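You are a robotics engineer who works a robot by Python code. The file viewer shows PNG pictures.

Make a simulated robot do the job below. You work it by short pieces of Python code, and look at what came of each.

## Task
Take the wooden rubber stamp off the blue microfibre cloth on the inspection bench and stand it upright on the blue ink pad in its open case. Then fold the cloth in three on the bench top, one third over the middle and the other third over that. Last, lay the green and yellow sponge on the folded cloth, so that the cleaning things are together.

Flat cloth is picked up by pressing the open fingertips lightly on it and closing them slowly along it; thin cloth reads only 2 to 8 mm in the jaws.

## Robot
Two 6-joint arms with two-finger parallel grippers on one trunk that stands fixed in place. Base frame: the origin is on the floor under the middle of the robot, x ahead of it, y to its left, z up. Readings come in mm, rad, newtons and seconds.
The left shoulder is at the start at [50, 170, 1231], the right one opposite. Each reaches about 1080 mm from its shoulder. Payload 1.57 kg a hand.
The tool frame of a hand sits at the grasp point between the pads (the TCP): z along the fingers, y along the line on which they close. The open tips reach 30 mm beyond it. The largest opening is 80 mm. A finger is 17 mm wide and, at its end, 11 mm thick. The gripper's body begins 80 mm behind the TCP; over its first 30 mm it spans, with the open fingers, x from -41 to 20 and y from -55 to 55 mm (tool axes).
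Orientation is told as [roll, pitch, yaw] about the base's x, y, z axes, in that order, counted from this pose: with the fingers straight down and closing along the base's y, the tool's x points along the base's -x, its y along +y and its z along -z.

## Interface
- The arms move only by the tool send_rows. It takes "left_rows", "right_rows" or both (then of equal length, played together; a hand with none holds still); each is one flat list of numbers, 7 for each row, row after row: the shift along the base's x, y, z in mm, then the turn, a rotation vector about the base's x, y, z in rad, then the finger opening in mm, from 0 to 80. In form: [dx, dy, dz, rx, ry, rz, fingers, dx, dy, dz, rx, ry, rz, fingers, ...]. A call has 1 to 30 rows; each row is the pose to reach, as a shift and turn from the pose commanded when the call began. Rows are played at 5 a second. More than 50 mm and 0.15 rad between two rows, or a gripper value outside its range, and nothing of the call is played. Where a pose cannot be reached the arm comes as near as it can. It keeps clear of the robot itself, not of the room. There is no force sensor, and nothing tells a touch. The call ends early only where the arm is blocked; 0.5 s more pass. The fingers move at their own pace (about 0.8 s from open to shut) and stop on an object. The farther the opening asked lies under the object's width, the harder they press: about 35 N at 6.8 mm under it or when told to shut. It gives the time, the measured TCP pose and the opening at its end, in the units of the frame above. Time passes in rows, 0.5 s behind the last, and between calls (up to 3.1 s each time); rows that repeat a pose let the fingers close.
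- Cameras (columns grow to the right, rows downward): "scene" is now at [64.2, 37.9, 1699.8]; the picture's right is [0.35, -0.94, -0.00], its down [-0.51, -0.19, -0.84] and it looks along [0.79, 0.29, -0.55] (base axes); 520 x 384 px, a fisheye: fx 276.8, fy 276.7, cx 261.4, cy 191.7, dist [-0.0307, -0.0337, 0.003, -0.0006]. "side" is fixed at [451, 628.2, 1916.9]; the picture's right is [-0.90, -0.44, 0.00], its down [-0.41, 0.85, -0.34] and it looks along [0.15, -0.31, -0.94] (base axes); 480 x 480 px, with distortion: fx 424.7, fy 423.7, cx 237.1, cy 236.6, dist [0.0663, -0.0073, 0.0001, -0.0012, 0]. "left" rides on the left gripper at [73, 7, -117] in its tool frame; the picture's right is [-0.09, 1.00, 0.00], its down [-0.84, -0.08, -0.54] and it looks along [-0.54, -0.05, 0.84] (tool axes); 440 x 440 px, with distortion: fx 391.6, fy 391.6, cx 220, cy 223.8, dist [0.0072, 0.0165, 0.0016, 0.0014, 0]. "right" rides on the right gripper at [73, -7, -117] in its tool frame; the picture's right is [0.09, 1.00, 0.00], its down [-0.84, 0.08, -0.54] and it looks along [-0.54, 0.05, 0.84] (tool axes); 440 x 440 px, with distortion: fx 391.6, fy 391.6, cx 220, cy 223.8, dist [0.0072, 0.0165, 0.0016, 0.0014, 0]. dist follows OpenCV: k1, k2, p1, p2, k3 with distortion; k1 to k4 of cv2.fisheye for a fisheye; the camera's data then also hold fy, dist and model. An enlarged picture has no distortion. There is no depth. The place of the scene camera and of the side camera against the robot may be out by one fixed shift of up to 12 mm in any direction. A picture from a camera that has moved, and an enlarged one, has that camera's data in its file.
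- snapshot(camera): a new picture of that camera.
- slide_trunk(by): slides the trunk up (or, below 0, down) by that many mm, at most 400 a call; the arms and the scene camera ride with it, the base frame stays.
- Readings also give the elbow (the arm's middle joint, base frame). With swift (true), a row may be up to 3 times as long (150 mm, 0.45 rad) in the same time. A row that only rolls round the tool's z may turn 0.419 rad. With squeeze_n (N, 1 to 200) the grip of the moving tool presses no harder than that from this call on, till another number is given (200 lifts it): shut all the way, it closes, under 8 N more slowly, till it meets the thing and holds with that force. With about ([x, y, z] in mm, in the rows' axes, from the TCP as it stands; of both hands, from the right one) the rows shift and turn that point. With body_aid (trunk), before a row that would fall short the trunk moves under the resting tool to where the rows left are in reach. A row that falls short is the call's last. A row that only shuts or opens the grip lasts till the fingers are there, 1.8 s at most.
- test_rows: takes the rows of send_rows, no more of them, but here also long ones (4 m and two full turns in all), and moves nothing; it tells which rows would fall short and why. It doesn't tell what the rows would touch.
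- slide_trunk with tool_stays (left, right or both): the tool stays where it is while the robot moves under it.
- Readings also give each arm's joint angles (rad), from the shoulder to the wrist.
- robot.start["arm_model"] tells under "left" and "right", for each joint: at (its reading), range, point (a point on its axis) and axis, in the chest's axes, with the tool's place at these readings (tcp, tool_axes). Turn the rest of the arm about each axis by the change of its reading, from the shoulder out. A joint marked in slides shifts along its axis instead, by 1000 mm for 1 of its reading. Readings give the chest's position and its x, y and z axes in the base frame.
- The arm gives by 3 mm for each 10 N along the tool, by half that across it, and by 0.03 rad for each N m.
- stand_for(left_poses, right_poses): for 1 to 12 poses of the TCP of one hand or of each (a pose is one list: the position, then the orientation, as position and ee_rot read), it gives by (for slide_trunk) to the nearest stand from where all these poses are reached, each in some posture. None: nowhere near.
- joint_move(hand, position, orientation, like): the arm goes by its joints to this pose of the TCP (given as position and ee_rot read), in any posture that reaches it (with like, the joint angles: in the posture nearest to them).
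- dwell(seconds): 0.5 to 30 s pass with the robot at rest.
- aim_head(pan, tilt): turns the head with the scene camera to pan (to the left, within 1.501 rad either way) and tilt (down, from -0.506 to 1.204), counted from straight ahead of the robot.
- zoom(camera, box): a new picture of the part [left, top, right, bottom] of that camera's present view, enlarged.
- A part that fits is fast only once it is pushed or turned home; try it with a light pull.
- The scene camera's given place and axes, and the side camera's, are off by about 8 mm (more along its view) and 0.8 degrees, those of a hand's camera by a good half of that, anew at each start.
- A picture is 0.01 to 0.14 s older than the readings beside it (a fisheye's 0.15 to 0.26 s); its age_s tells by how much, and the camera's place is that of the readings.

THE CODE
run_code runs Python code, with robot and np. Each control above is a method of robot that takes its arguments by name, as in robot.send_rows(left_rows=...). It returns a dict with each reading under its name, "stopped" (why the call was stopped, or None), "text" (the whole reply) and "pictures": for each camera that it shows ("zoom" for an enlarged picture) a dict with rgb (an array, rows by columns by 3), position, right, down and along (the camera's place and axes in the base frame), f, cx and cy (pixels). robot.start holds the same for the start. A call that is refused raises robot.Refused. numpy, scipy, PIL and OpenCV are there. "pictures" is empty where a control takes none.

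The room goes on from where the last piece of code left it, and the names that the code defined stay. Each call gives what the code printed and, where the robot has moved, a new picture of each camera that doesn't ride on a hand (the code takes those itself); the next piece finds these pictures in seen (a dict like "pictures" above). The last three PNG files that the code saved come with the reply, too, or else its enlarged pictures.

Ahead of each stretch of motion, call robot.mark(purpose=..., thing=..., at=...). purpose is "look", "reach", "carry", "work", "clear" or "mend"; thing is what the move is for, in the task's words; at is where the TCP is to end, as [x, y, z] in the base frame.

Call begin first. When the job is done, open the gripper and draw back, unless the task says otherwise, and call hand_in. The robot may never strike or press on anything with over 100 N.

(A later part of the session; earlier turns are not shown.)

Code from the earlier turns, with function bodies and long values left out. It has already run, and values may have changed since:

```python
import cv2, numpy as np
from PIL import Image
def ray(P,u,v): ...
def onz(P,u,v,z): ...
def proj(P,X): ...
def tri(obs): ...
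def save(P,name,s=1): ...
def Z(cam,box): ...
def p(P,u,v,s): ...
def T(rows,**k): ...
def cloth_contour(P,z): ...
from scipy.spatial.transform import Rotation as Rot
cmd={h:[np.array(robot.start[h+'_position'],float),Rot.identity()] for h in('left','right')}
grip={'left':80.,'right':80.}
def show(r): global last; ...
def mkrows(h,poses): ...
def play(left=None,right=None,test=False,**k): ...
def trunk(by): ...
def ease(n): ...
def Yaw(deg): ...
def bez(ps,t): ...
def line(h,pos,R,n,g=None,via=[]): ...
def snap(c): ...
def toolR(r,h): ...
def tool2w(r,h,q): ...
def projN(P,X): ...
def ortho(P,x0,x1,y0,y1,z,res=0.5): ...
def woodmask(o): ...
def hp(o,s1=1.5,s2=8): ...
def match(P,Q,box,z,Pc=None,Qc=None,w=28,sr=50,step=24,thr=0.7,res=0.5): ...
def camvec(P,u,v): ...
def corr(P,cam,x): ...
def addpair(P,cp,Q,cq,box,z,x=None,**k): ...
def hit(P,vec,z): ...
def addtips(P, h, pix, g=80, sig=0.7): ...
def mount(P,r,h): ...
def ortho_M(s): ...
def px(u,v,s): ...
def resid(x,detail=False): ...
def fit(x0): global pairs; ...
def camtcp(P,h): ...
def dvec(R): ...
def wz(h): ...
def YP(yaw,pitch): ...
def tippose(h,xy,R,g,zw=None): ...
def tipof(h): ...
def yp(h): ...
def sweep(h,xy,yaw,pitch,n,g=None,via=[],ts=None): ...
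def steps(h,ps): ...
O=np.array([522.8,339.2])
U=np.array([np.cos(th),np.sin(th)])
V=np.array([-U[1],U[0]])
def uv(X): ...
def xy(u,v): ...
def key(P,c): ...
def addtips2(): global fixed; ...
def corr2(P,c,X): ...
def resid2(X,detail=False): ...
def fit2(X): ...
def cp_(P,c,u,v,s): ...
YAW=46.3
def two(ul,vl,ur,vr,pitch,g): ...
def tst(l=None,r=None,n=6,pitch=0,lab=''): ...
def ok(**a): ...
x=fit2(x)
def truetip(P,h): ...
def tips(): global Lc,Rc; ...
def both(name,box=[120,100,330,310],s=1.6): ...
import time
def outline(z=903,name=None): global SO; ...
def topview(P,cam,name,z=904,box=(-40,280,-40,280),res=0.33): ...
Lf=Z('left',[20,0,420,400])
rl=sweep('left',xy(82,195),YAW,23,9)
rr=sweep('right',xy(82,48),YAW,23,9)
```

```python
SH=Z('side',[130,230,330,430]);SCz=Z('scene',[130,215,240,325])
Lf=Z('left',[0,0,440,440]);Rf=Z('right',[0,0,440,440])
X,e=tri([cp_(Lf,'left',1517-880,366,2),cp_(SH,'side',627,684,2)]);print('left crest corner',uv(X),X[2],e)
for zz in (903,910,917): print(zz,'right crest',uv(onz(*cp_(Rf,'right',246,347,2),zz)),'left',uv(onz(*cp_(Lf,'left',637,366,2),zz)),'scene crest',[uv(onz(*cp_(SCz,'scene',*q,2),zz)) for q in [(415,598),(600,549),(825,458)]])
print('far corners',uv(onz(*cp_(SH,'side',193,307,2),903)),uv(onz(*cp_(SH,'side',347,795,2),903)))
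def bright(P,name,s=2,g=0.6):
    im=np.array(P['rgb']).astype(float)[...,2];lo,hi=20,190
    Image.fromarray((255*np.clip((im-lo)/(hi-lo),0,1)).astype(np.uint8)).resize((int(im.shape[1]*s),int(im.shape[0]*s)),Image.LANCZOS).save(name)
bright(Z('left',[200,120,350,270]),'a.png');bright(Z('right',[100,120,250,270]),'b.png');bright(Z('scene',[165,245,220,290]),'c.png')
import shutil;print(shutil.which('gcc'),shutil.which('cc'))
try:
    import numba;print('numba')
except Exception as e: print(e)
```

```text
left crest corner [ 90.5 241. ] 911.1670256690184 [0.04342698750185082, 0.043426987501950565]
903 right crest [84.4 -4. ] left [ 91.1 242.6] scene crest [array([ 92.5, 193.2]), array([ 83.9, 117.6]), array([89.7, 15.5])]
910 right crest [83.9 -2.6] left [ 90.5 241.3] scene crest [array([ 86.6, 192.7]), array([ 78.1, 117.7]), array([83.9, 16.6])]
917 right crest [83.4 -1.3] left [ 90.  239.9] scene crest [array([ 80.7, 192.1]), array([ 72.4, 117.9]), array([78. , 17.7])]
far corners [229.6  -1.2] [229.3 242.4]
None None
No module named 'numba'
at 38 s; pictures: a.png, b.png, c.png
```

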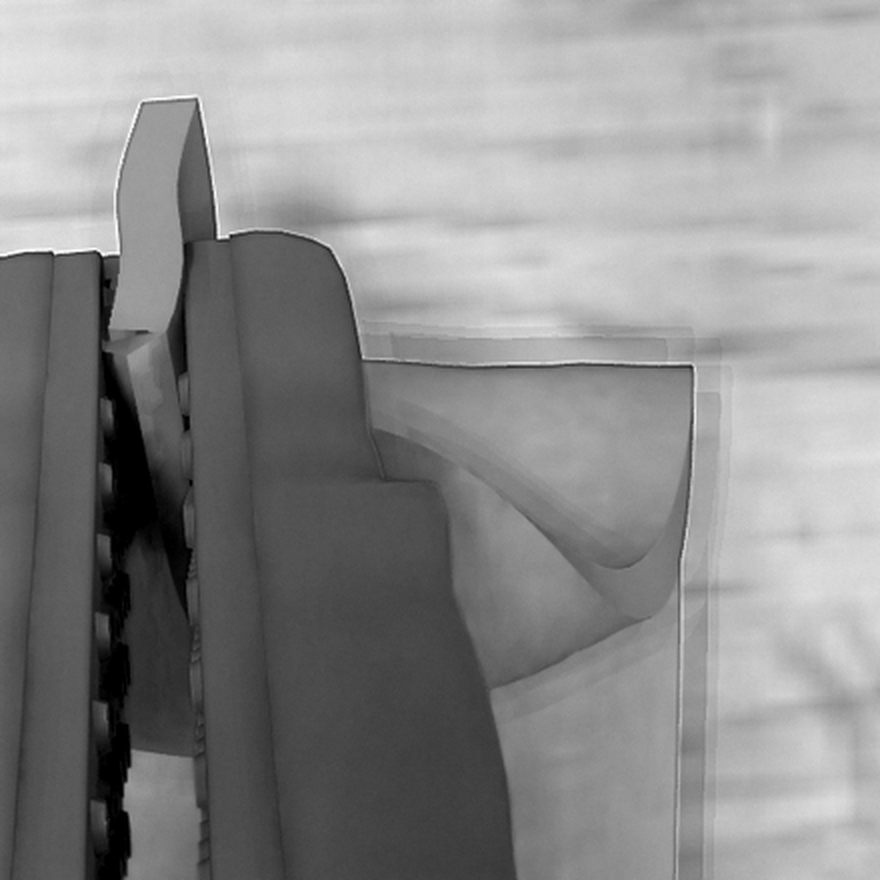

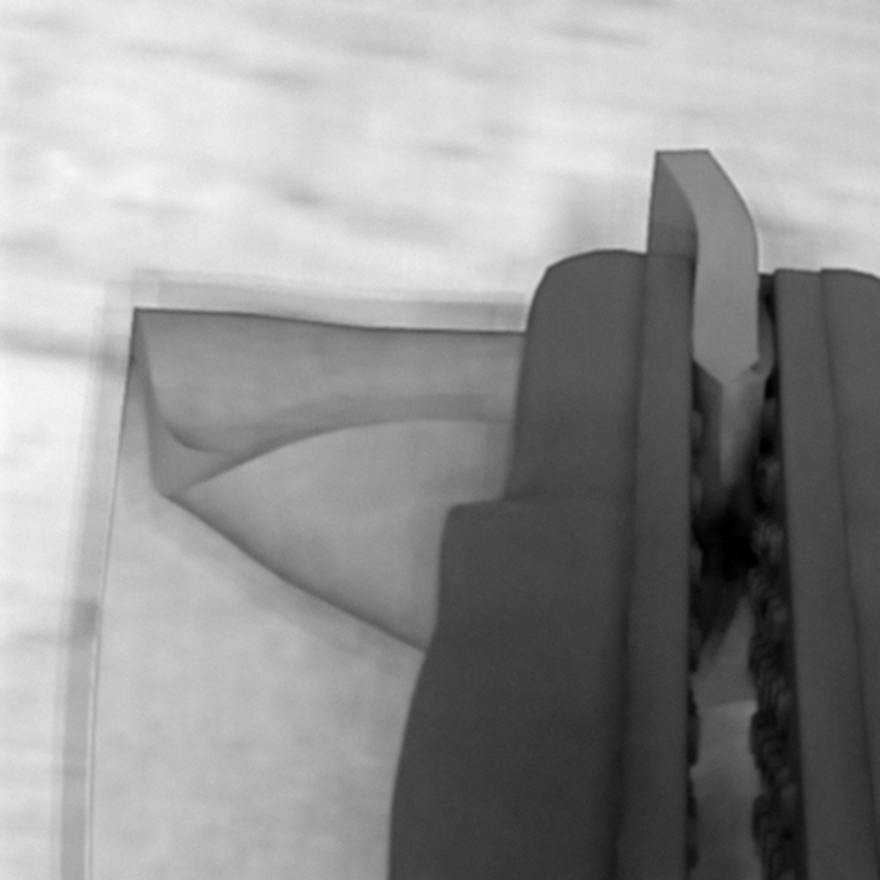

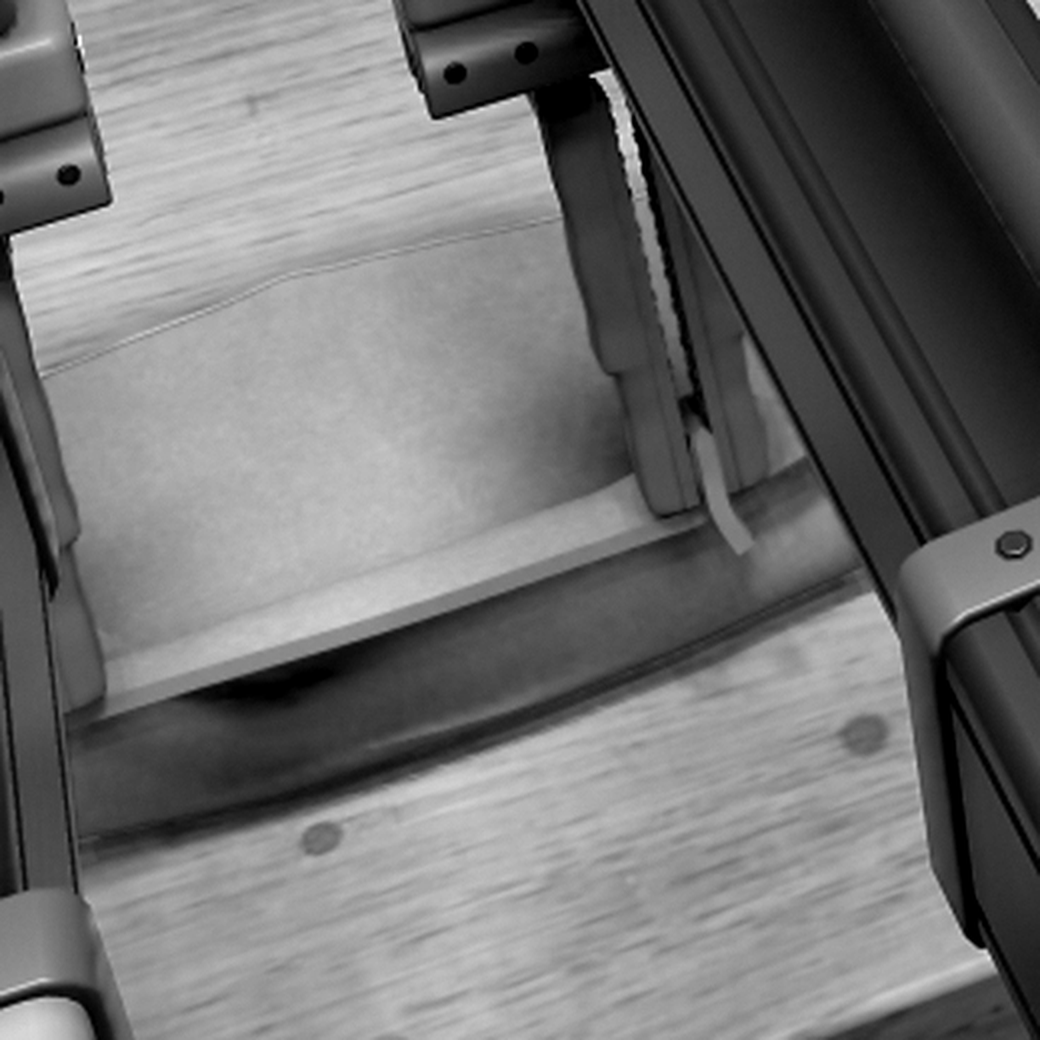

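```python
def Rax(ax,deg): return Rot.from_rotvec(np.radians(deg)*np.array(ax,float)).as_matrix()
class Cloth:
    # local frame: x=u, y=v, z above the bench; batch of parameter sets
    def __init__(s,N,Lg,ks,mu=0.6):
        s.N=N;s.l=243/(N-1);B=len(Lg);s.B=B
        g=np.arange(N)*s.l;X=np.zeros((B,N,N,3));X[...,0]=g[:,None]+2;X[...,1]=g[None,:];X[...,2]=1.5
        X[...,2]+=np.random.RandomState(0).rand(B,N,N)*0.2
        s.X=X;s.V=np.zeros_like(X);s.kb=(9810*np.array(Lg,float)**3/s.l**4)[:,None,None,None];s.ks=np.array(ks,float)[:,None,None,None];s.mu=mu
    def copy(s):
        import copy;return copy.deepcopy(s)
    def step(s,dt,pins=None):
        X,Vv=s.X,s.V;F=np.zeros_like(X);F[...,2]=-9810
        A=slice(None,-1);Bq=slice(1,None);Al=slice(None)
        for a,b,k,L,c in(((A,Al),(Bq,Al),3e5,s.l,150),((Al,A),(Al,Bq),3e5,s.l,150),((A,A),(Bq,Bq),s.ks,s.l*2**.5,10),((A,Bq),(Bq,A),s.ks,s.l*2**.5,10)):
            a=(Al,)+a;b=(Al,)+b
            d=X[b]-X[a];n=np.sqrt((d*d).sum(-1,keepdims=True))+1e-9;d/=n
            f=(k*(n-L)+c*((Vv[b]-Vv[a])*d).sum(-1,keepdims=True))*d
            F[a]+=f;F[b]-=f
        Y=X+0.004*Vv
        c=s.kb*(Y[:,:-2]-2*Y[:,1:-1]+Y[:,2:]);F[:,:-2]-=c;F[:,1:-1]+=2*c;F[:,2:]-=c
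        c=s.kb*(Y[:,:,:-2]-2*Y[:,:,1:-1]+Y[:,:,2:]);F[:,:,:-2]-=c;F[:,:,1:-1]+=2*c;F[:,:,2:]-=c
        c=s.kb*(Y[:,1:,1:]-Y[:,1:,:-1]-Y[:,:-1,1:]+Y[:,:-1,:-1]);F[:,1:,1:]-=c;F[:,1:,:-1]+=c;F[:,:-1,1:]+=c;F[:,:-1,:-1]-=c
        Vv+=dt*(F-1.5*Vv)
        dv=np.maximum(0,(1.5-X[...,2])/dt-Vv[...,2]);Vv[...,2]+=dv
        vt=np.sqrt(Vv[...,0]**2+Vv[...,1]**2)+1e-9;Vv[...,:2]*=np.maximum(0,1-s.mu*dv/vt)[...,None]
        if pins is not None:
            I,J,P=pins;Vv[:,I,J]=(P-X[:,I,J])/dt
        X+=dt*Vv
    def run(s,T,fn=None,dt=6e-4):
        n=int(T/dt);ts=np.linspace(0,1,21);
        if fn:
            ks_=[fn(t) for t in ts];I,J=ks_[0][:2];Ps=np.array([k[2] for k in ks_])
        for i in range(n):
            if fn:
                t=(i+1)/n;t=(0.5-0.5*np.cos(np.pi*t))*20;k=min(19,int(t));s.step(dt,(I,J,Ps[k]+(Ps[k+1]-Ps[k])*(t-k)))
            else: s.step(dt)
def pleat(l):
    # right hand, relative to the tip centre
    return np.array([[[-8+i*l,-1.5,17-l+2],[-8+i*l,0,19],[-8+i*l,3,19-l+0.2]] for i in(0,1)]).reshape(-1,3)
def pinset(c,Pr,which='rl'):
    I=np.array([0,0,0,1,1,1]);J=np.array([0,1,2,0,1,2]);Pl=Pr.copy();Pl[:,1]=243-Pl[:,1]
    if which=='rl': return np.r_[I,I],np.r_[J,c.N-1-J],np.r_[Pr,Pl]
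    return (I,J,Pr) if which=='r' else (I,c.N-1-J,Pl)
def hand(c,u,v,z,pitch=0,al=0,be=0):
    R=Rax((0,1,0),pitch)@Rax((1,0,0),al)@Rax((0,0,-1),be)
    P=pleat(c.l)@R.T+np.array([u,v,z]);P[:,2]=np.maximum(P[:,2],1.5);return P
def move(c,a,b,T,which='rl'):
    a=np.array(a,float);b=np.array(b,float);c.run(T,lambda t:pinset(c,hand(c,*(a+(b-a)*t)),which))
def draw(cs,name,sc=0.9,side=False,labels=None):
    rows=[]
    for ri,c in enumerate(cs):
        ims=[]
        for b in range(c.B):
            im=np.full((250,250,3),255,np.uint8);X=c.X[b]
            for i in range(c.N-2,-1,-1):
                for j in range(c.N-1):
                    q=X[[i,i+1,i+1,i],[j,j,j+1,j+1]];n=np.cross(q[2]-q[0],q[3]-q[1])[2]
                    pp=np.stack([235-q[:,1]*sc,235-q[:,0]*sc],-1).astype(np.int32)
                    cv2.fillPoly(im,[pp],(150,180,255) if n>0 else (255,190,130));cv2.polylines(im,[pp],True,(0,0,0))
            for j,col in((c.N//2,(255,0,0)),(0,(0,150,0))):
                cv2.polylines(im,[np.stack([10+X[:,j,0]*sc,245-X[:,j,2]*sc],-1).astype(np.int32)],False,col)
            if labels and b==0: cv2.putText(im,labels[ri],(2,14),0,0.45,(0,0,0),1)
            ims.append(im)
        rows.append(np.hstack(ims))
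    Image.fromarray(np.vstack(rows)).save(name)
Lg=[12,17,23,12,17,23];ks=[1500]*3+[8000]*3
S0={}
t0=time.time()
for N in(10,11):
    c=Cloth(N,Lg,ks)
    P0=c.X[0,[0,0,0,1,1,1],[0,1,2,0,1,2]].copy();P1=hand(c,10,48,3)
    def cl(t):
        P=P0+(P1-P0)*t;k=[1,4];w=(P[2,1]-P[0,1])/2;P[k,2]=1.5+min(P1[1,2]-1.5,np.sqrt(max(0,c.l**2-w*w)));return pinset(c,P)
    c.run(0.8,cl);c1=c.copy()
    move(c,(10,48,3,0,0,0),(10,48,39,0,0,0),0.7);c2=c.copy()
    move(c,(10,48,39,0,0,0),(82,48,58,23,0,0),1.2);S0[N]=c
    draw([c1,c2,c],'s%d.png'%N)
    print(N,'far',c1.X[:,-1,0,0],c2.X[:,-1,0,0],c.X[:,-1,0,0],time.time()-t0)
```

```text
10 far [234.1 233.8 233.1 237.8 237.6 237.3] [230.6 230.2 229.4 231.4 231.7 231.5] [231.4 230.1 229.4 235.1 235.3 235.8] 4.743259906768799
11 far [234.8 234.2 233.3 238.4 238.2 237.6] [230.1 229.7 228.6 232.2 231.9 231.4] [231.4 229.7 228.9 236.  235.4 235.4] 7.753618478775024
at 38 s; pictures: s10.png, s11.png
```

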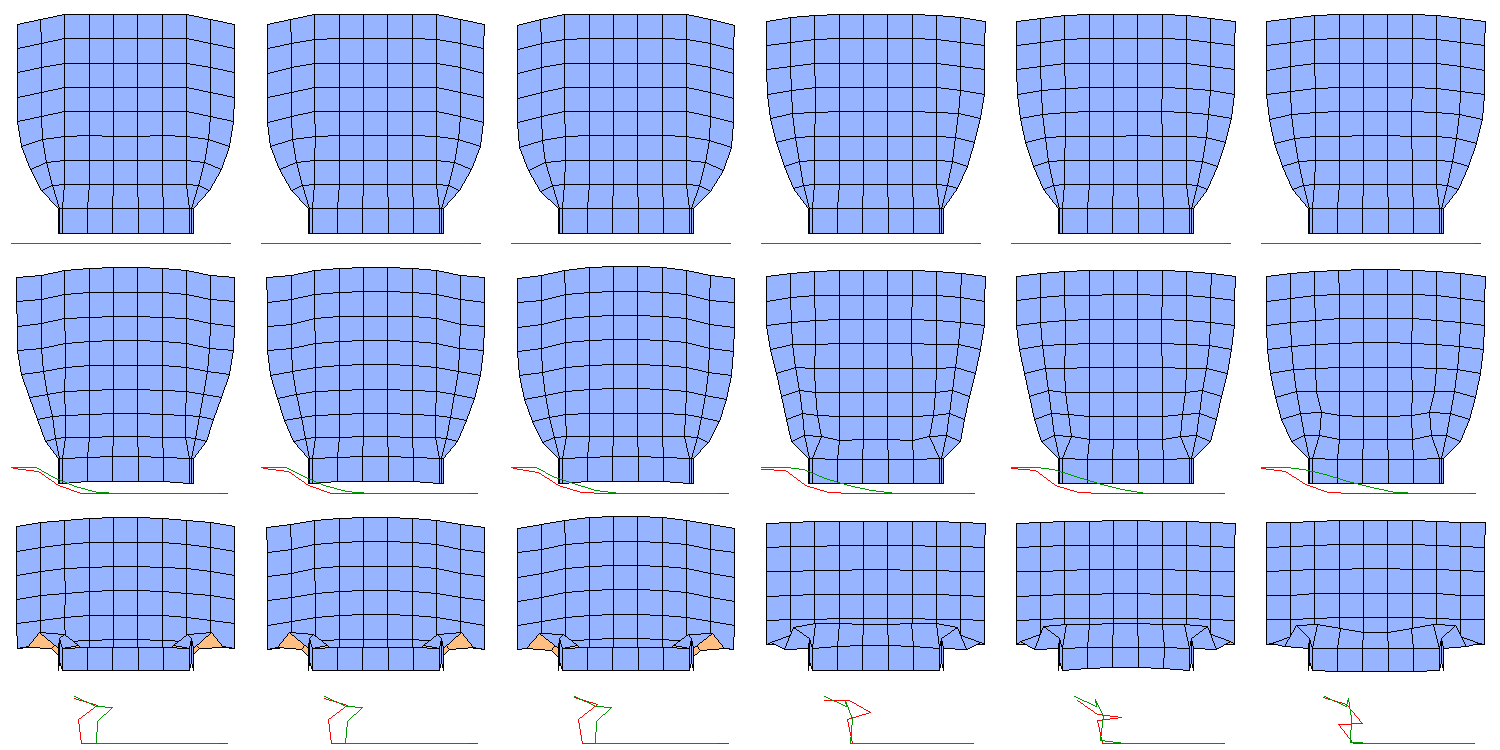

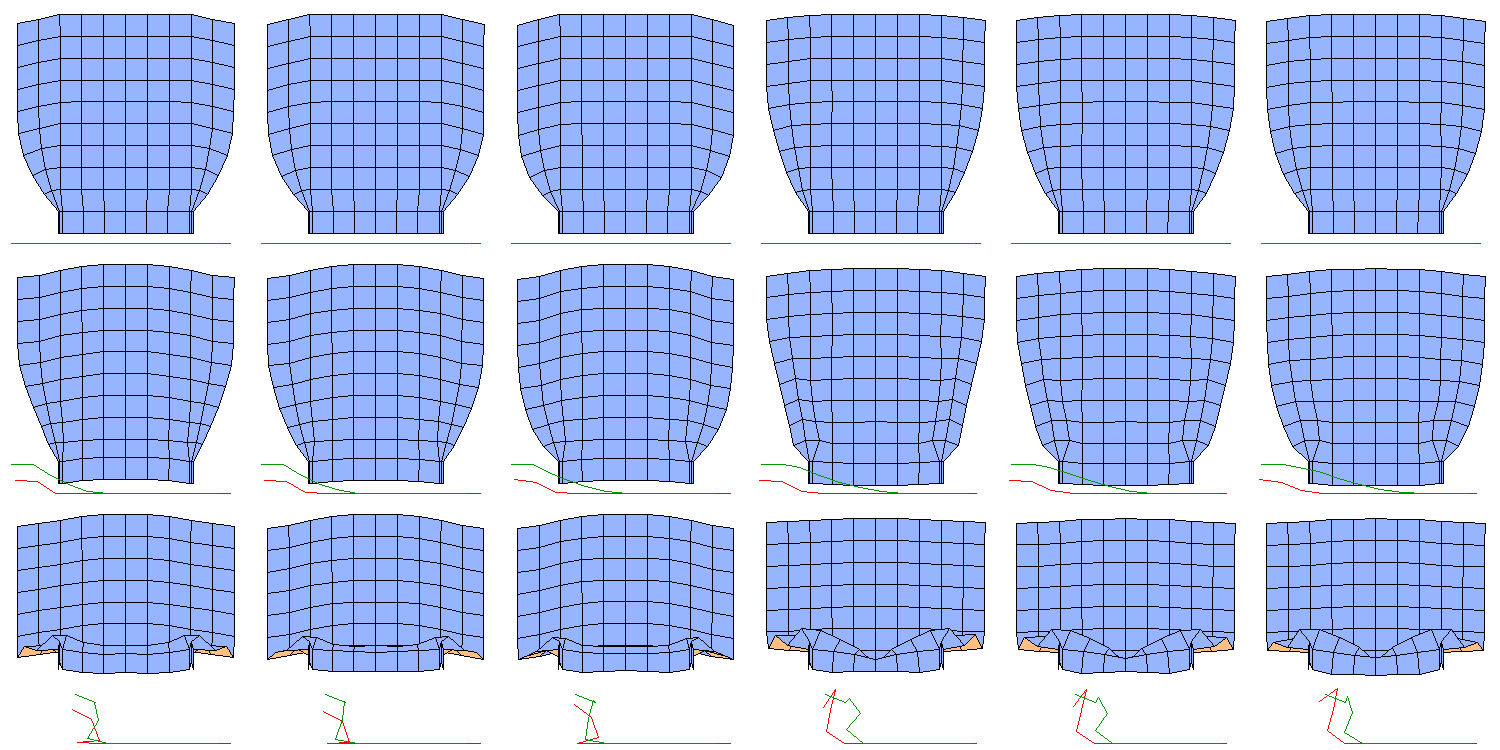

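```python
Lg=[10,16,24,10,16,24];ks=[700]*3+[2000]*3
c=Cloth(10,Lg,ks)
P0=c.X[0,[0,0,0,1,1,1],[0,1,2,0,1,2]].copy();P1=hand(c,10,48,3)
c.run(0.8,cl)
move(c,(10,48,3,0,0,0),(10,48,39,0,0,0),0.7)
NOW=(82,48,58,23,0,0)
move(c,(10,48,39,0,0,0),NOW,1.2);base=c
def trial(path,T=0.8,rel='both'):
    c=base.copy();a=NOW
    for b in path: move(c,a,b,T);a=b
    pre=c.copy()
    if rel=='seq': move(c,a,a,0.5,'l')
    c.run(0.7);return pre,c
res={}
res['P high']=trial([(100,48,58,23,0,0)])
res['P mid']=trial([(105,48,35,23,0,0)])
res['P low']=trial([(110,48,18,23,0,0)])
res['P seq']=trial([(100,48,45,23,0,0)],rel='seq')
res['Y45']=trial([(115,48,50,23,0,-45),(140,48,22,23,0,-45)])
res['T60/150']=trial([(105,45,50,23,60,90),(135,45,25,23,60,140)])
draw([v[1] for v in res.values()],'a.png',labels=list(res))
draw([res[k][0] for k in('Y45','T60/150')],'b.png')
```

```text
at 38 s; pictures: a.png, b.png
```

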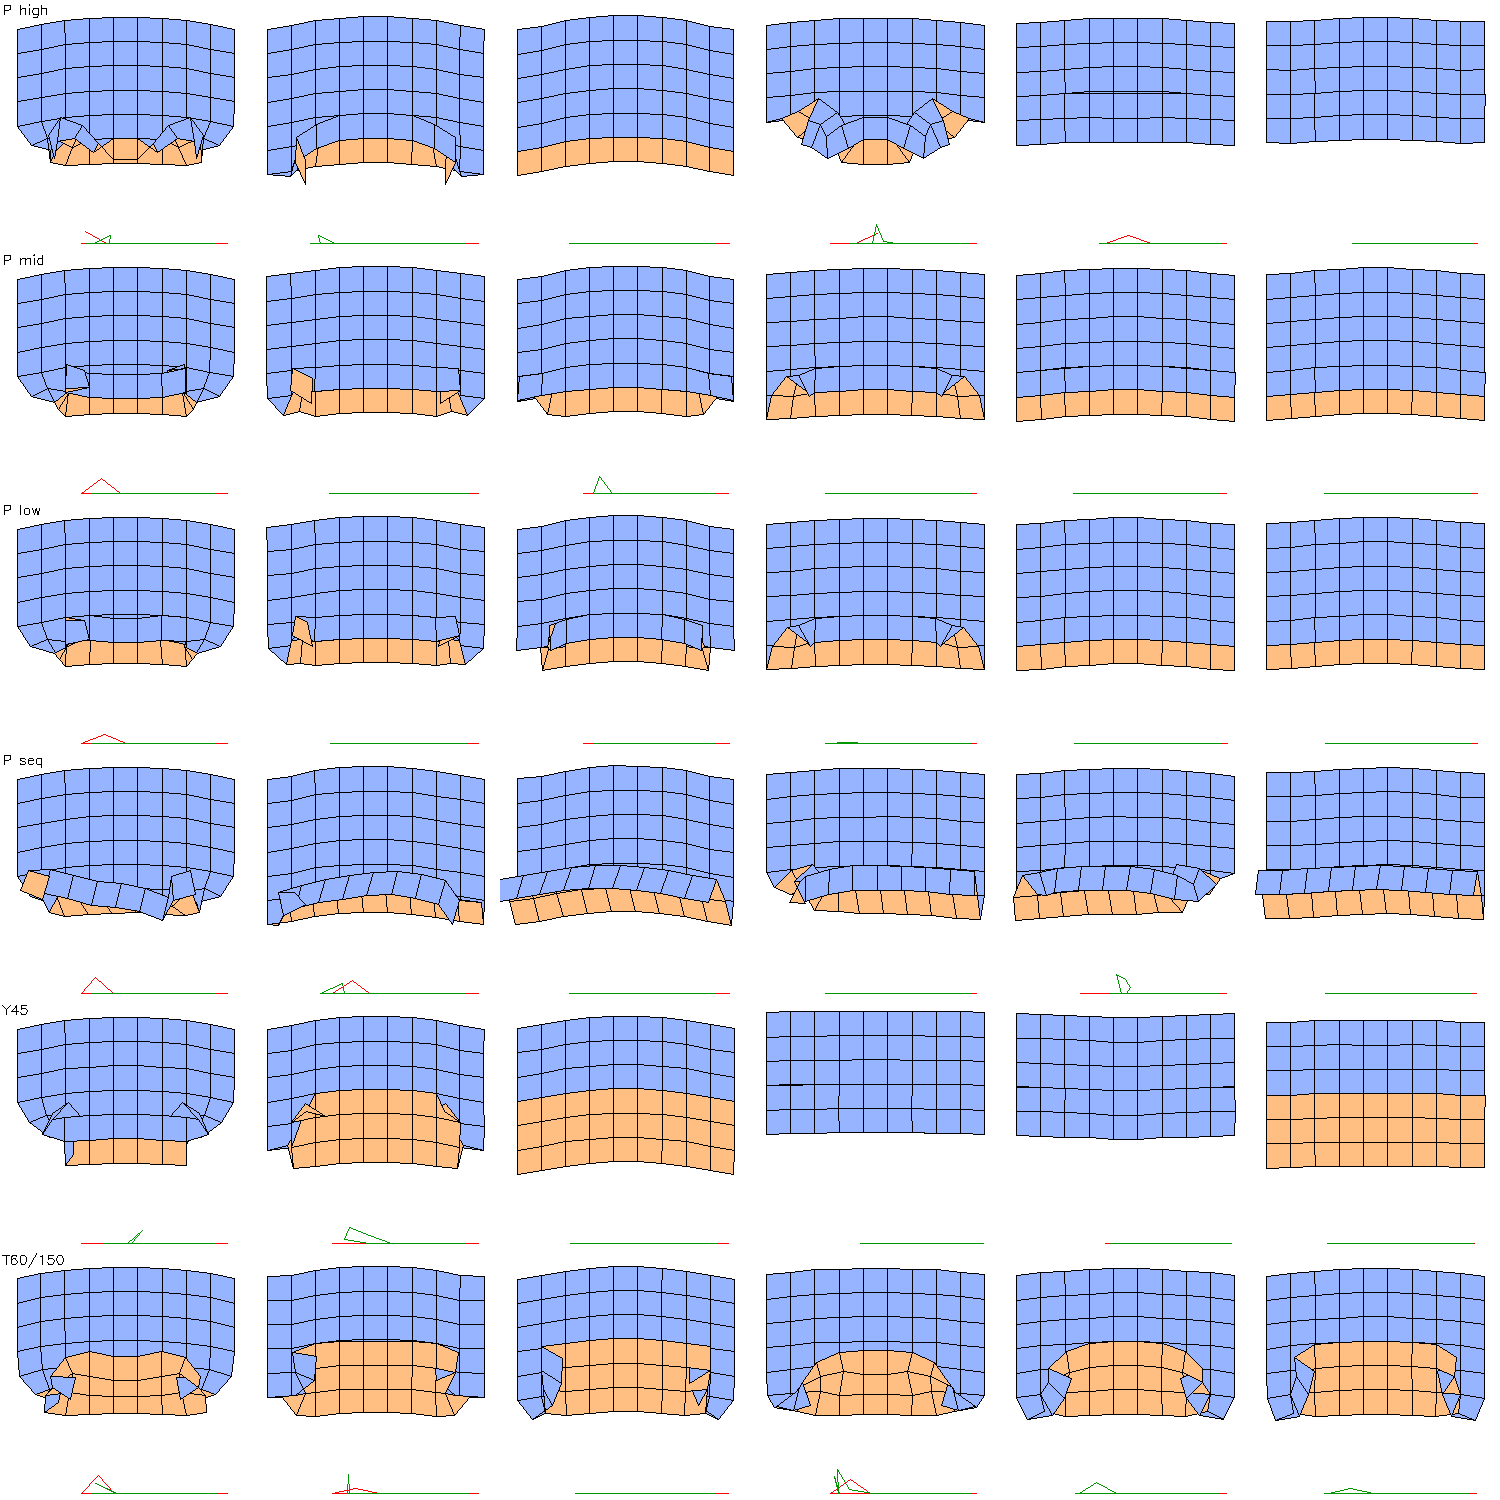

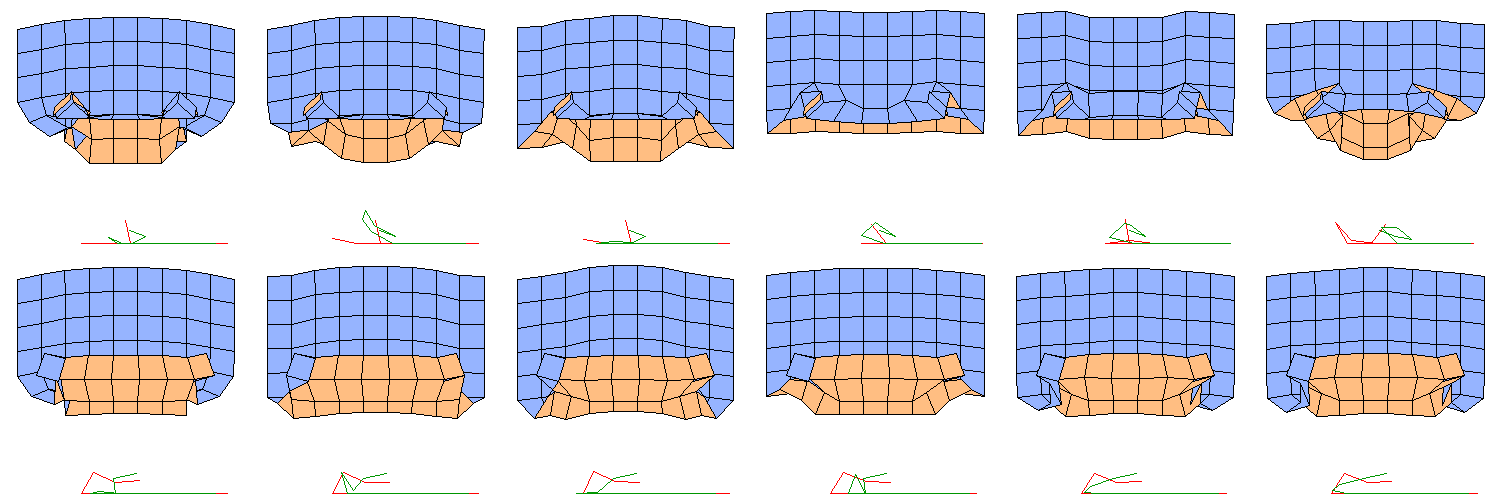

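```python
def tile(c,k):
    d=c.copy();d.X=np.tile(c.X,(k,1,1,1));d.V=np.tile(c.V,(k,1,1,1));d.kb=np.tile(c.kb,(k,1,1,1));d.ks=np.tile(c.ks,(k,1,1,1));d.B=c.B*k;return d
def sub(c,idx):
    d=c.copy();d.X=c.X[idx];d.V=c.V[idx];d.kb=c.kb[idx];d.ks=c.ks[idx];d.B=len(d.X);return d
def tautv(c,pitch,al,be):
    P=hand(c,0,0,100,pitch,al,be);return max(2*c.l-P[2,1],2*c.l-P[5,1])-6   # as now: 48 keeps the present tension
def moveb(c,As,Bs,T,nb):
    def fn(t):
        Ps=[]
        for a,b in zip(As,Bs):
            q=np.array(a)+(np.array(b)-np.array(a))*t   # v entry is slack
            q[1]+=tautv(c,*q[3:])+3
            I,J,P=pinset(c,hand(c,*q));Ps+=[P]*nb
        return I,J,np.array(Ps)
    c.run(T,fn)
def score(c):
    l=c.l;X=c.X;far=X[:,-1,:,0].mean(1)
    ideal_u=far[:,None,None]-l*np.array([3,4,5,6,5,4,3,2,1,0])[None,:,None]
    e=np.sqrt((X[...,0]-ideal_u)**2+(X[...,1]-np.arange(10)*l)**2+(X[...,2]-1.5)**2)
    return e[:,:5].mean((1,2))
Lg=[11,16,22,11,16,22];ks=[800]*3+[1500]*3
c=Cloth(10,Lg,ks)
P0=c.X[0,[0,0,0,1,1,1],[0,1,2,0,1,2]].copy();P1=hand(c,10,48,3)
c.run(0.8,cl)
move(c,(10,48,3,0,0,0),(10,48,39,0,0,0),0.7)
move(c,(10,48,39,0,0,0),NOW,1.2);base=c
print(tautv(c,23,0,0)+3)
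def evalb(paths,T=0.7):
    k=len(paths);c=tile(base,k);a=[(82,0,58,23,0,0)]*k
    for i in range(len(paths[0])):
        b=[q[i] for q in paths];moveb(c,a,b,T,base.B);a=b
    pre=c.copy();c.run(0.6);return c,pre,score(c).reshape(k,base.B)
paths=[]
for al in(-35,0,35,65):
    for be in(-150,-110,-70,70,110,160):
        paths.append([(95,0,70,23,al,be),(140,0,25,23,al,be)])
t0=time.time();c,pre,sc=evalb(paths);print(time.time()-t0)
for q,s_ in zip(paths,sc): print(q[-1],s_,round(s_.mean(),1))
o=np.argsort(sc.mean(1))[:6]
draw([sub(c,slice(6*i,6*i+6)) for i in o],'a.png',labels=[str(paths[i][-1][3:]) for i in o])
```

```text
48.0
22.465088844299316
(140, 0, 25, 23, -35, -150) [26.3 21.4 20.7 16.9 18.6 12.9] 19.5
(140, 0, 25, 23, -35, -110) [15.1 22.3  4.8 32.  11.7  2.7] 14.8
(140, 0, 25, 23, -35, -70) [28.7 31.2 38.5 31.1 14.3 36.3] 30.0
(140, 0, 25, 23, -35, 70) [42.4 25.6  9.3 38.5 16.2 18.5] 25.1
(140, 0, 25, 23, -35, 110) [22.4 27.4  5.1 14.8 10.1  6.1] 14.3
(140, 0, 25, 23, -35, 160) [24.5 23.3 23.9 27.7 20.8  4.7] 20.8
(140, 0, 25, 23, 0, -150) [24.7 10.9  4.2 23.9  3.3  2. ] 11.5
(140, 0, 25, 23, 0, -110) [14.3 19.2 13.9  9.  34.8  3.4] 15.7
(140, 0, 25, 23, 0, -70) [26.5 25.9 16.5 30.7 32.4 33.1] 27.5
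(140, 0, 25, 23, 0, 70) [23.  25.4 12.1 34.6 34.  43.4] 28.7
(140, 0, 25, 23, 0, 110) [23.8 16.5 10.8 32.8 31.9  3.2] 19.8
(140, 0, 25, 23, 0, 160) [19.8  9.3 19.3 29.8 21.2  3.3] 17.1
(140, 0, 25, 23, 35, -150) [15.8  9.8 11.7 42.1 36.   3.1] 19.8
(140, 0, 25, 23, 35, -110) [24.5 27.4 34.  31.2 31.6 33.5] 30.4
(140, 0, 25, 23, 35, -70) [27.5 33.2 26.5 34.8 29.1 33.6] 30.8
(140, 0, 25, 23, 35, 70) [25.9 22.9 17.5 18.  13.8  3.2] 16.9
(140, 0, 25, 23, 35, 110) [20.  10.8  4.5 10.2  9.2  3.2] 9.7
(140, 0, 25, 23, 35, 160) [12.9 22.2  4.4 12.8  9.6  3.4] 10.8
(140, 0, 25, 23, 65, -150) [16.2 15.9  4.5 24.5 32.1  3.1] 16.1
(140, 0, 25, 23, 65, -110) [34.1 28.4 34.5 31.  31.5 33.7] 32.2
(140, 0, 25, 23, 65, -70) [36.9 31.8 34.2 36.  31.4 33.7] 34.0
(140, 0, 25, 23, 65, 70) [24.3 17.7  4.5 19.5  8.5  3. ] 12.9
(140, 0, 25, 23, 65, 110) [16.8 13.6  3.9  9.   7.3  0.9] 8.6
(140, 0, 25, 23, 65, 160) [14.9 16.2  4.5 16.   9.5  3.1] 10.7
at 38 s; pictures: a.png
```

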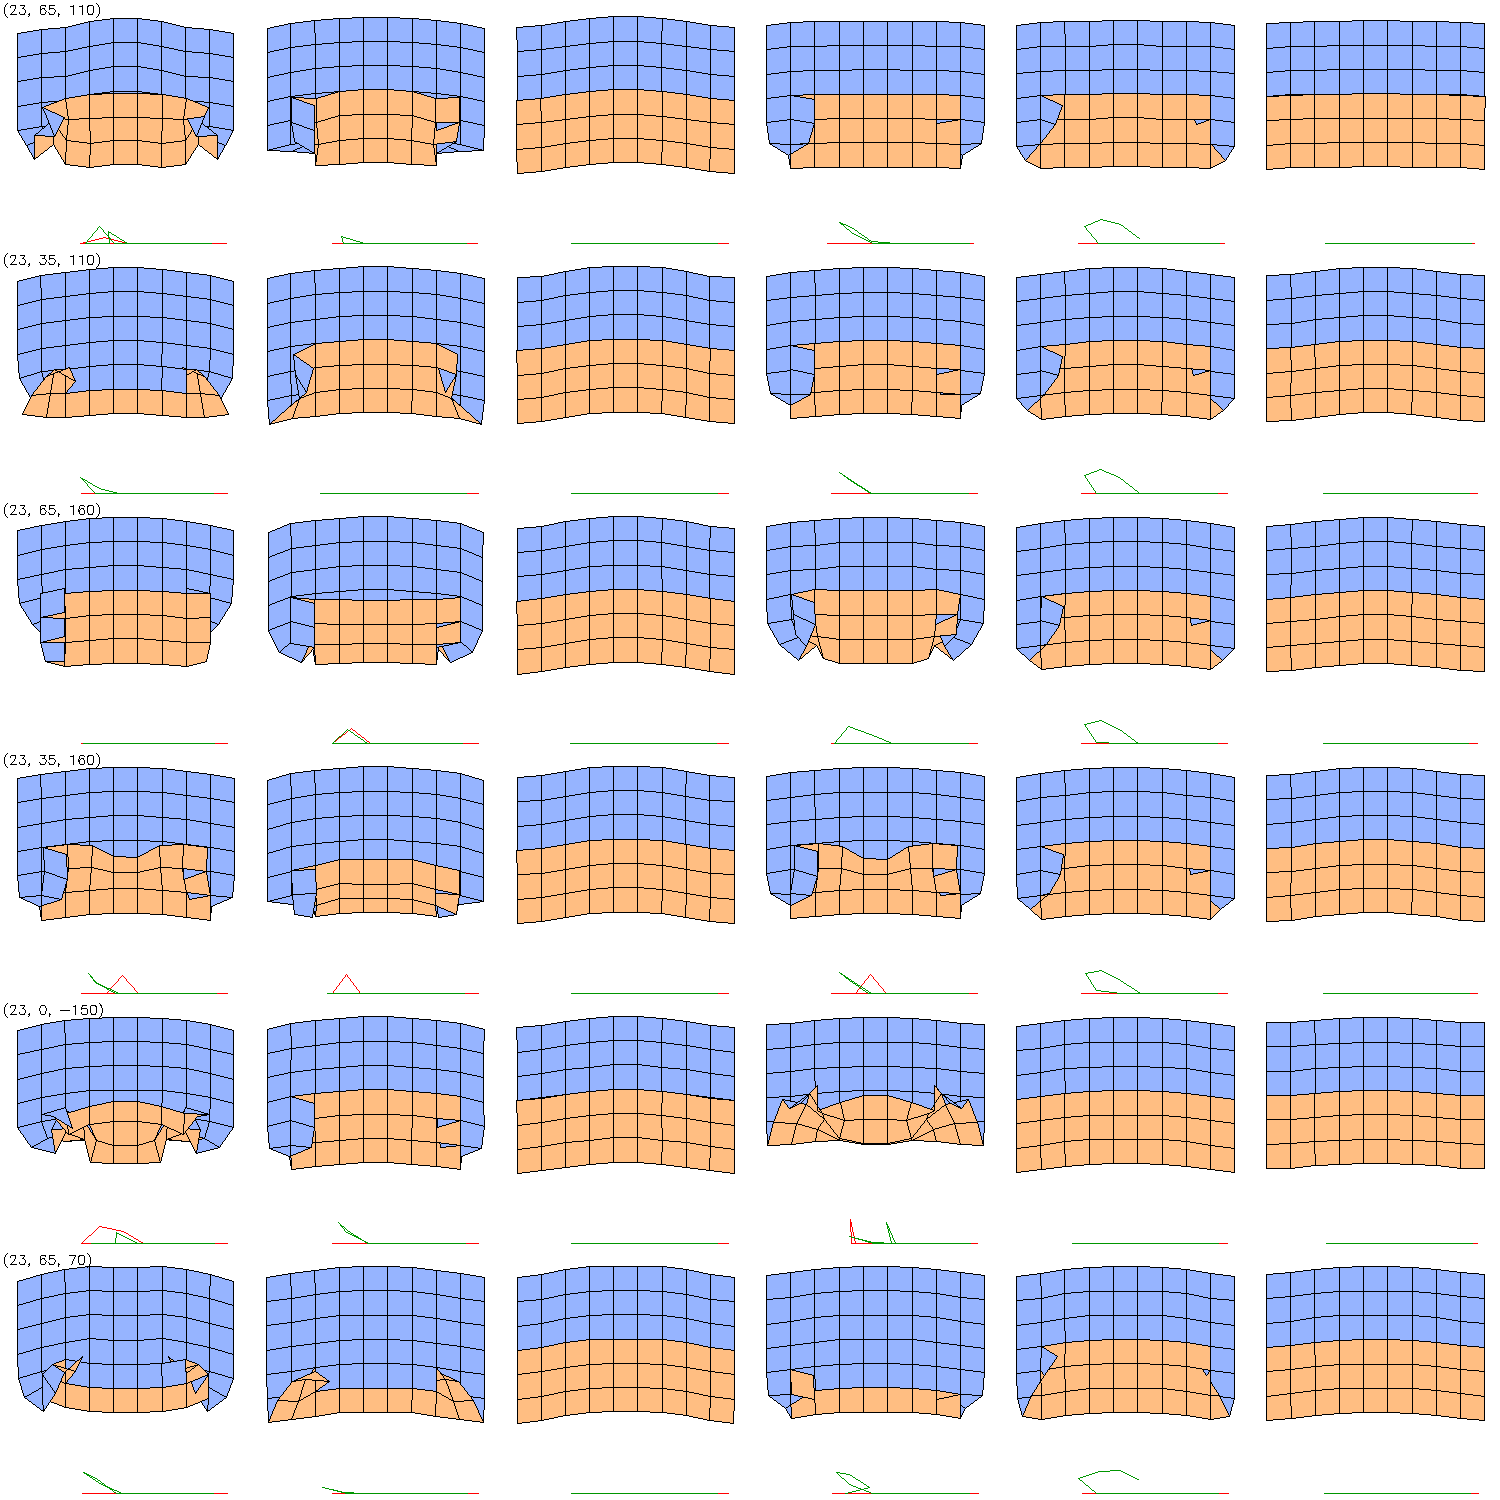

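```python
print(cmd['left'][0],cmd['right'][0],wz('left'),wz('right'),grip)
def zk(zw,pitch,al): return zw-250*np.cos(np.radians(pitch))*np.cos(np.radians(al))
def moveK(c,As,Bs,T,nb):
    # entries: u, slack, wrist height, pitch, al, be
    def fn(t):
        Ps=[]
        for a,b in zip(As,Bs):
            q=np.array(a,float)+(np.array(b)-np.array(a))*t
            q[1]+=tautv(c,*q[3:])+3;q[2]=zk(q[2],q[3],q[4])
            I,J,P=pinset(c,hand(c,*q));Ps+=[P]*nb
        return I,J,np.array(Ps)
    c.run(T,fn)
def evalK(paths,T=0.6):
    k=len(paths);c=tile(base,k);a=[(82,0,288,23,0,0)]*k
    for i in range(len(paths[0])):
        b=[q[i] for q in paths];moveK(c,a,b,T,base.B);a=b
    pre=c.copy();c.run(0.7);return c,pre,score(c).reshape(k,base.B)
def zwfor(z,pitch,al): return z+250*np.cos(np.radians(pitch))*np.cos(np.radians(al))
paths=[];labs=[]
for al in(38,52,65):
    for be in(100,125,155):
        for (uf,zf) in((146,20),(136,36),(122,52)):
            paths.append([(100,0,zwfor(62,12,al),12,al,be),(uf,0,zwfor(zf,12,al),12,al,be)]);labs.append((al,be,uf,zf))
def evalb2(paths):
    return evalb([[(q[0],q[1],zk(q[2],q[3],q[4]),*q[3:]) for q in pth] for pth in paths])
t0=time.time();c,pre,sc=evalb2(paths);print(time.time()-t0)
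for q,s_ in zip(labs,sc): print(q,s_,round(s_.mean(),1))
o=np.argsort(sc.mean(1))[:6]
draw([sub(c,slice(6*i,6*i+6)) for i in o],'a.png',labels=[str(labs[i]) for i in o])
```

```text
[446.6 541.7 986.5] [552.8 440.1 985. ] 1189.0 1187.5 {'left': 0, 'right': 0}
29.493106842041016
(38, 100, 146, 20) [24.9 10.   4.4 10.6  7.2  3.1] 10.0
(38, 100, 136, 36) [16.8 17.7  4.6 19.3 17.9  3.2] 13.3
(38, 100, 122, 52) [23.4 20.1  4.7 17.4 13.4  2.5] 13.6
(38, 125, 146, 20) [19.6  9.6  4.7 10.3 17.8  2.5] 10.7
(38, 125, 136, 36) [17.5 17.3  4.  10.2  2.9  2.8] 9.1
(38, 125, 122, 52) [26.  35.7  4.   2.1  2.7  2.7] 12.2
(38, 155, 146, 20) [14.8 15.9  4.3  9.9  8.7  1.5] 9.2
(38, 155, 136, 36) [20.3 22.   4.4 13.2  3.2  2.9] 11.0
(38, 155, 122, 52) [25.3 35.7  4.  11.1  9.1  2. ] 14.5
(52, 100, 146, 20) [16.2 12.9  4.2 10.7  9.3  2.5] 9.3
(52, 100, 136, 36) [21.  18.1  4.4 19.4  9.2  3.3] 12.6
(52, 100, 122, 52) [26.2 28.   4.8 17.6 13.4  3.2] 15.5
(52, 125, 146, 20) [17.  14.4  4.  10.3  9.   1.5] 9.3
(52, 125, 136, 36) [16.4 16.1  4.3 10.2  3.1  3.1] 8.9
(52, 125, 122, 52) [24.7 35.7  4.1  9.9  2.7  2.7] 13.3
(52, 155, 146, 20) [13.1 14.1  4.3  9.7  8.6  2.9] 8.8
(52, 155, 136, 36) [17.7 20.5  4.3 10.1  3.   2.9] 9.7
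(52, 155, 122, 52) [26.5 35.7  4.  11.1  4.3  2.6] 14.0
(65, 100, 146, 20) [14.4 15.9  1.6  9.2  7.5  1.5] 8.4
(65, 100, 136, 36) [22.6 15.   4.3 19.4  9.4  3. ] 12.3
(65, 100, 122, 52) [25.7 25.8  4.7 17.5 13.3  3.1] 15.0
(65, 125, 146, 20) [ 7.  14.4  3.5 10.3  8.9  1.2] 7.5
(65, 125, 136, 36) [20.1 16.6  4.4 10.   4.9  3.2] 9.9
(65, 125, 122, 52) [27.8 33.9  4.2  9.8  2.7  2.4] 13.5
(65, 155, 146, 20) [12.7 13.3  4.2 10.1  9.3  2.4] 8.7
(65, 155, 136, 36) [18.1 16.5  4.3 10.1  2.8  3.1] 9.1
(65, 155, 122, 52) [25.3 23.6  4.2  7.2  2.7  2.7] 10.9
at 38 s; pictures: a.png
```

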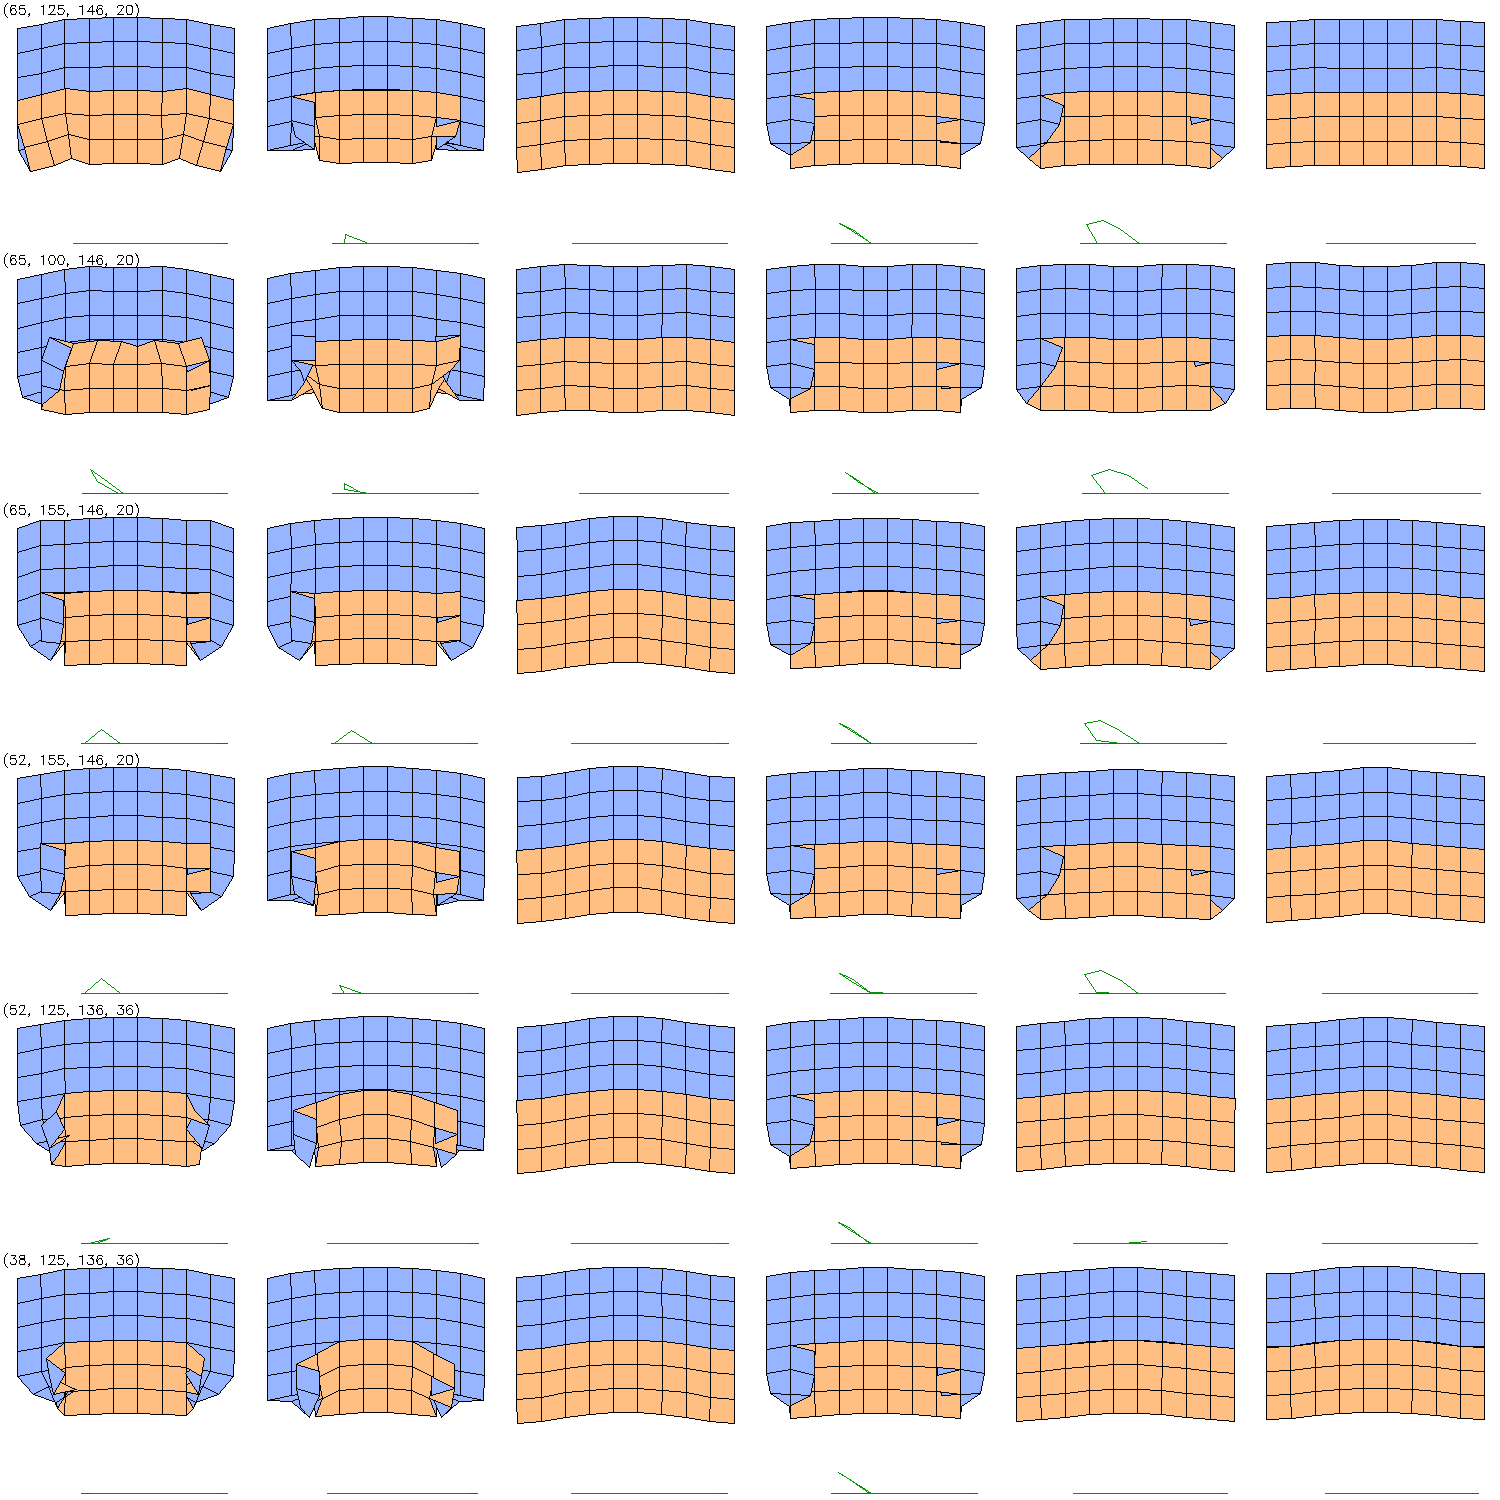

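```python
def seq(d1,u1,d2,u2,d3,u3,al=40,be=135,pt=12):
    w1=288-d1;w2=w1-d2;w3=w2-d3
    return [(82,0,w1,23,0,0),(u1,0,w1,pt,al,be),(u1,0,w2,pt,al,be),(u2,0,w2,pt,al,be),(u2,0,w3,pt,al,be),(u3,0,w3,pt,al,be)]
opts=[(32,100,25,128,20,143),(32,112,42,143,0,143),(42,112,32,143,0,143),(42,122,35,143,0,143),(42,122,35,150,0,150),(42,122,25,140,0,140),(42,122,35,143,0,143,40,150),(42,122,35,143,0,143,40,120),(45,125,42,146,0,146,44,135),(42,128,38,146,0,146)]
c,pre,sc=evalK([seq(*o) for o in opts])
for q,s_ in zip(opts,sc): print(q,s_,round(s_.mean(),1))
draw([sub(c,slice(6*i,6*i+6)) for i in (0,2,3,4,6,9)],'a.png',labels=[str(opts[i]) for i in (0,2,3,4,6,9)])
draw([sub(pre,slice(6*i,6*i+6)) for i in (0,3)],'b.png')
for t in np.linspace(0,1,6): print(round(t,1),round(tautv(c,23-11*t,40*t,135*t)+3,1))
def RH(h,pitch,al,be):
    s=1 if h=='right' else -1
    return Yaw(YAW)*Rot.from_matrix(Rax((0,1,0),pitch)@Rax((1,0,0),s*al)@Rax((0,0,-1),s*be))
def Tpose(h,u,v,pitch,al,be,g): return tippose(h,xy(u,v if h=='right' else 243-v),RH(h,pitch,al,be),g)
def Trows(a,b,n,g=0):
    out={'left':[],'right':[]}
    for t in ease(n):
        u,sl,pt,al,be=np.array(a,float)+(np.array(b)-np.array(a))*t
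        for h in out: out[h].append(Tpose(h,u,tautv(base,pt,al,be)+3+sl,pt,al,be,g))
    return out
rw=Trows((82,0,23,0,0),(122,0,12,40,135),22);print(steps('left',rw['left']),steps('right',rw['right']))
r3=Trows((122,0,12,40,135),(146,0,12,40,135),3)
play(left=rw['left']+r3['left'],right=rw['right']+r3['right'],test=True)
```

```text
(32, 100, 25, 128, 20, 143) [15.7 11.8  0.9 17.9 12.   0.5] 9.8
(32, 112, 42, 143, 0, 143) [22.2 11.8  0.3 29.8 12.1  0.4] 12.8
(42, 112, 32, 143, 0, 143) [16.2 11.6 10.3 17.5 17.2  2.6] 12.6
(42, 122, 35, 143, 0, 143) [13.3 11.   7.9 18.  11.7  7.1] 11.5
(42, 122, 35, 150, 0, 150) [13.9 11.6 13.5 17.3 12.3  3.4] 12.0
(42, 122, 25, 140, 0, 140) [15.3 11.4  4.9  9.1  9.8  6.6] 9.5
(42, 122, 35, 143, 0, 143, 40, 150) [18.2 11.8  5.  14.1 13.1  8.1] 11.7
(42, 122, 35, 143, 0, 143, 40, 120) [14.9 11.7  5.  15.3 11.   3.6] 10.3
(45, 125, 42, 146, 0, 146, 44, 135) [20.3 11.8  1.9 16.5 16.4  7.5] 12.4
(42, 128, 38, 146, 0, 146) [21.1 12.4 11.2 11.8 11.6  3.6] 12.0
0.0 48.0
0.2 55.8
0.4 61.9
0.6 64.5
0.8 63.0
1.0 57.9
(np.float64(4.084567802522844), 0.1402133466615781) (np.float64(4.084567802522856), 0.14021334666157823)
TEST right hand would fall short: row 24, 25 (row 24: joint 2, 3 at its end (1 is at the shoulder); short by 4.0 mm and 0.0 rad; no clear posture reaches the last pose from here; it does with the tool turned by [0.244, -0.332, -0.332] rad about the base axes; with body_aid the robot looks for a place from which the rows are in reach)
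at 38 s; pictures: scene, side, a.png, b.png
```

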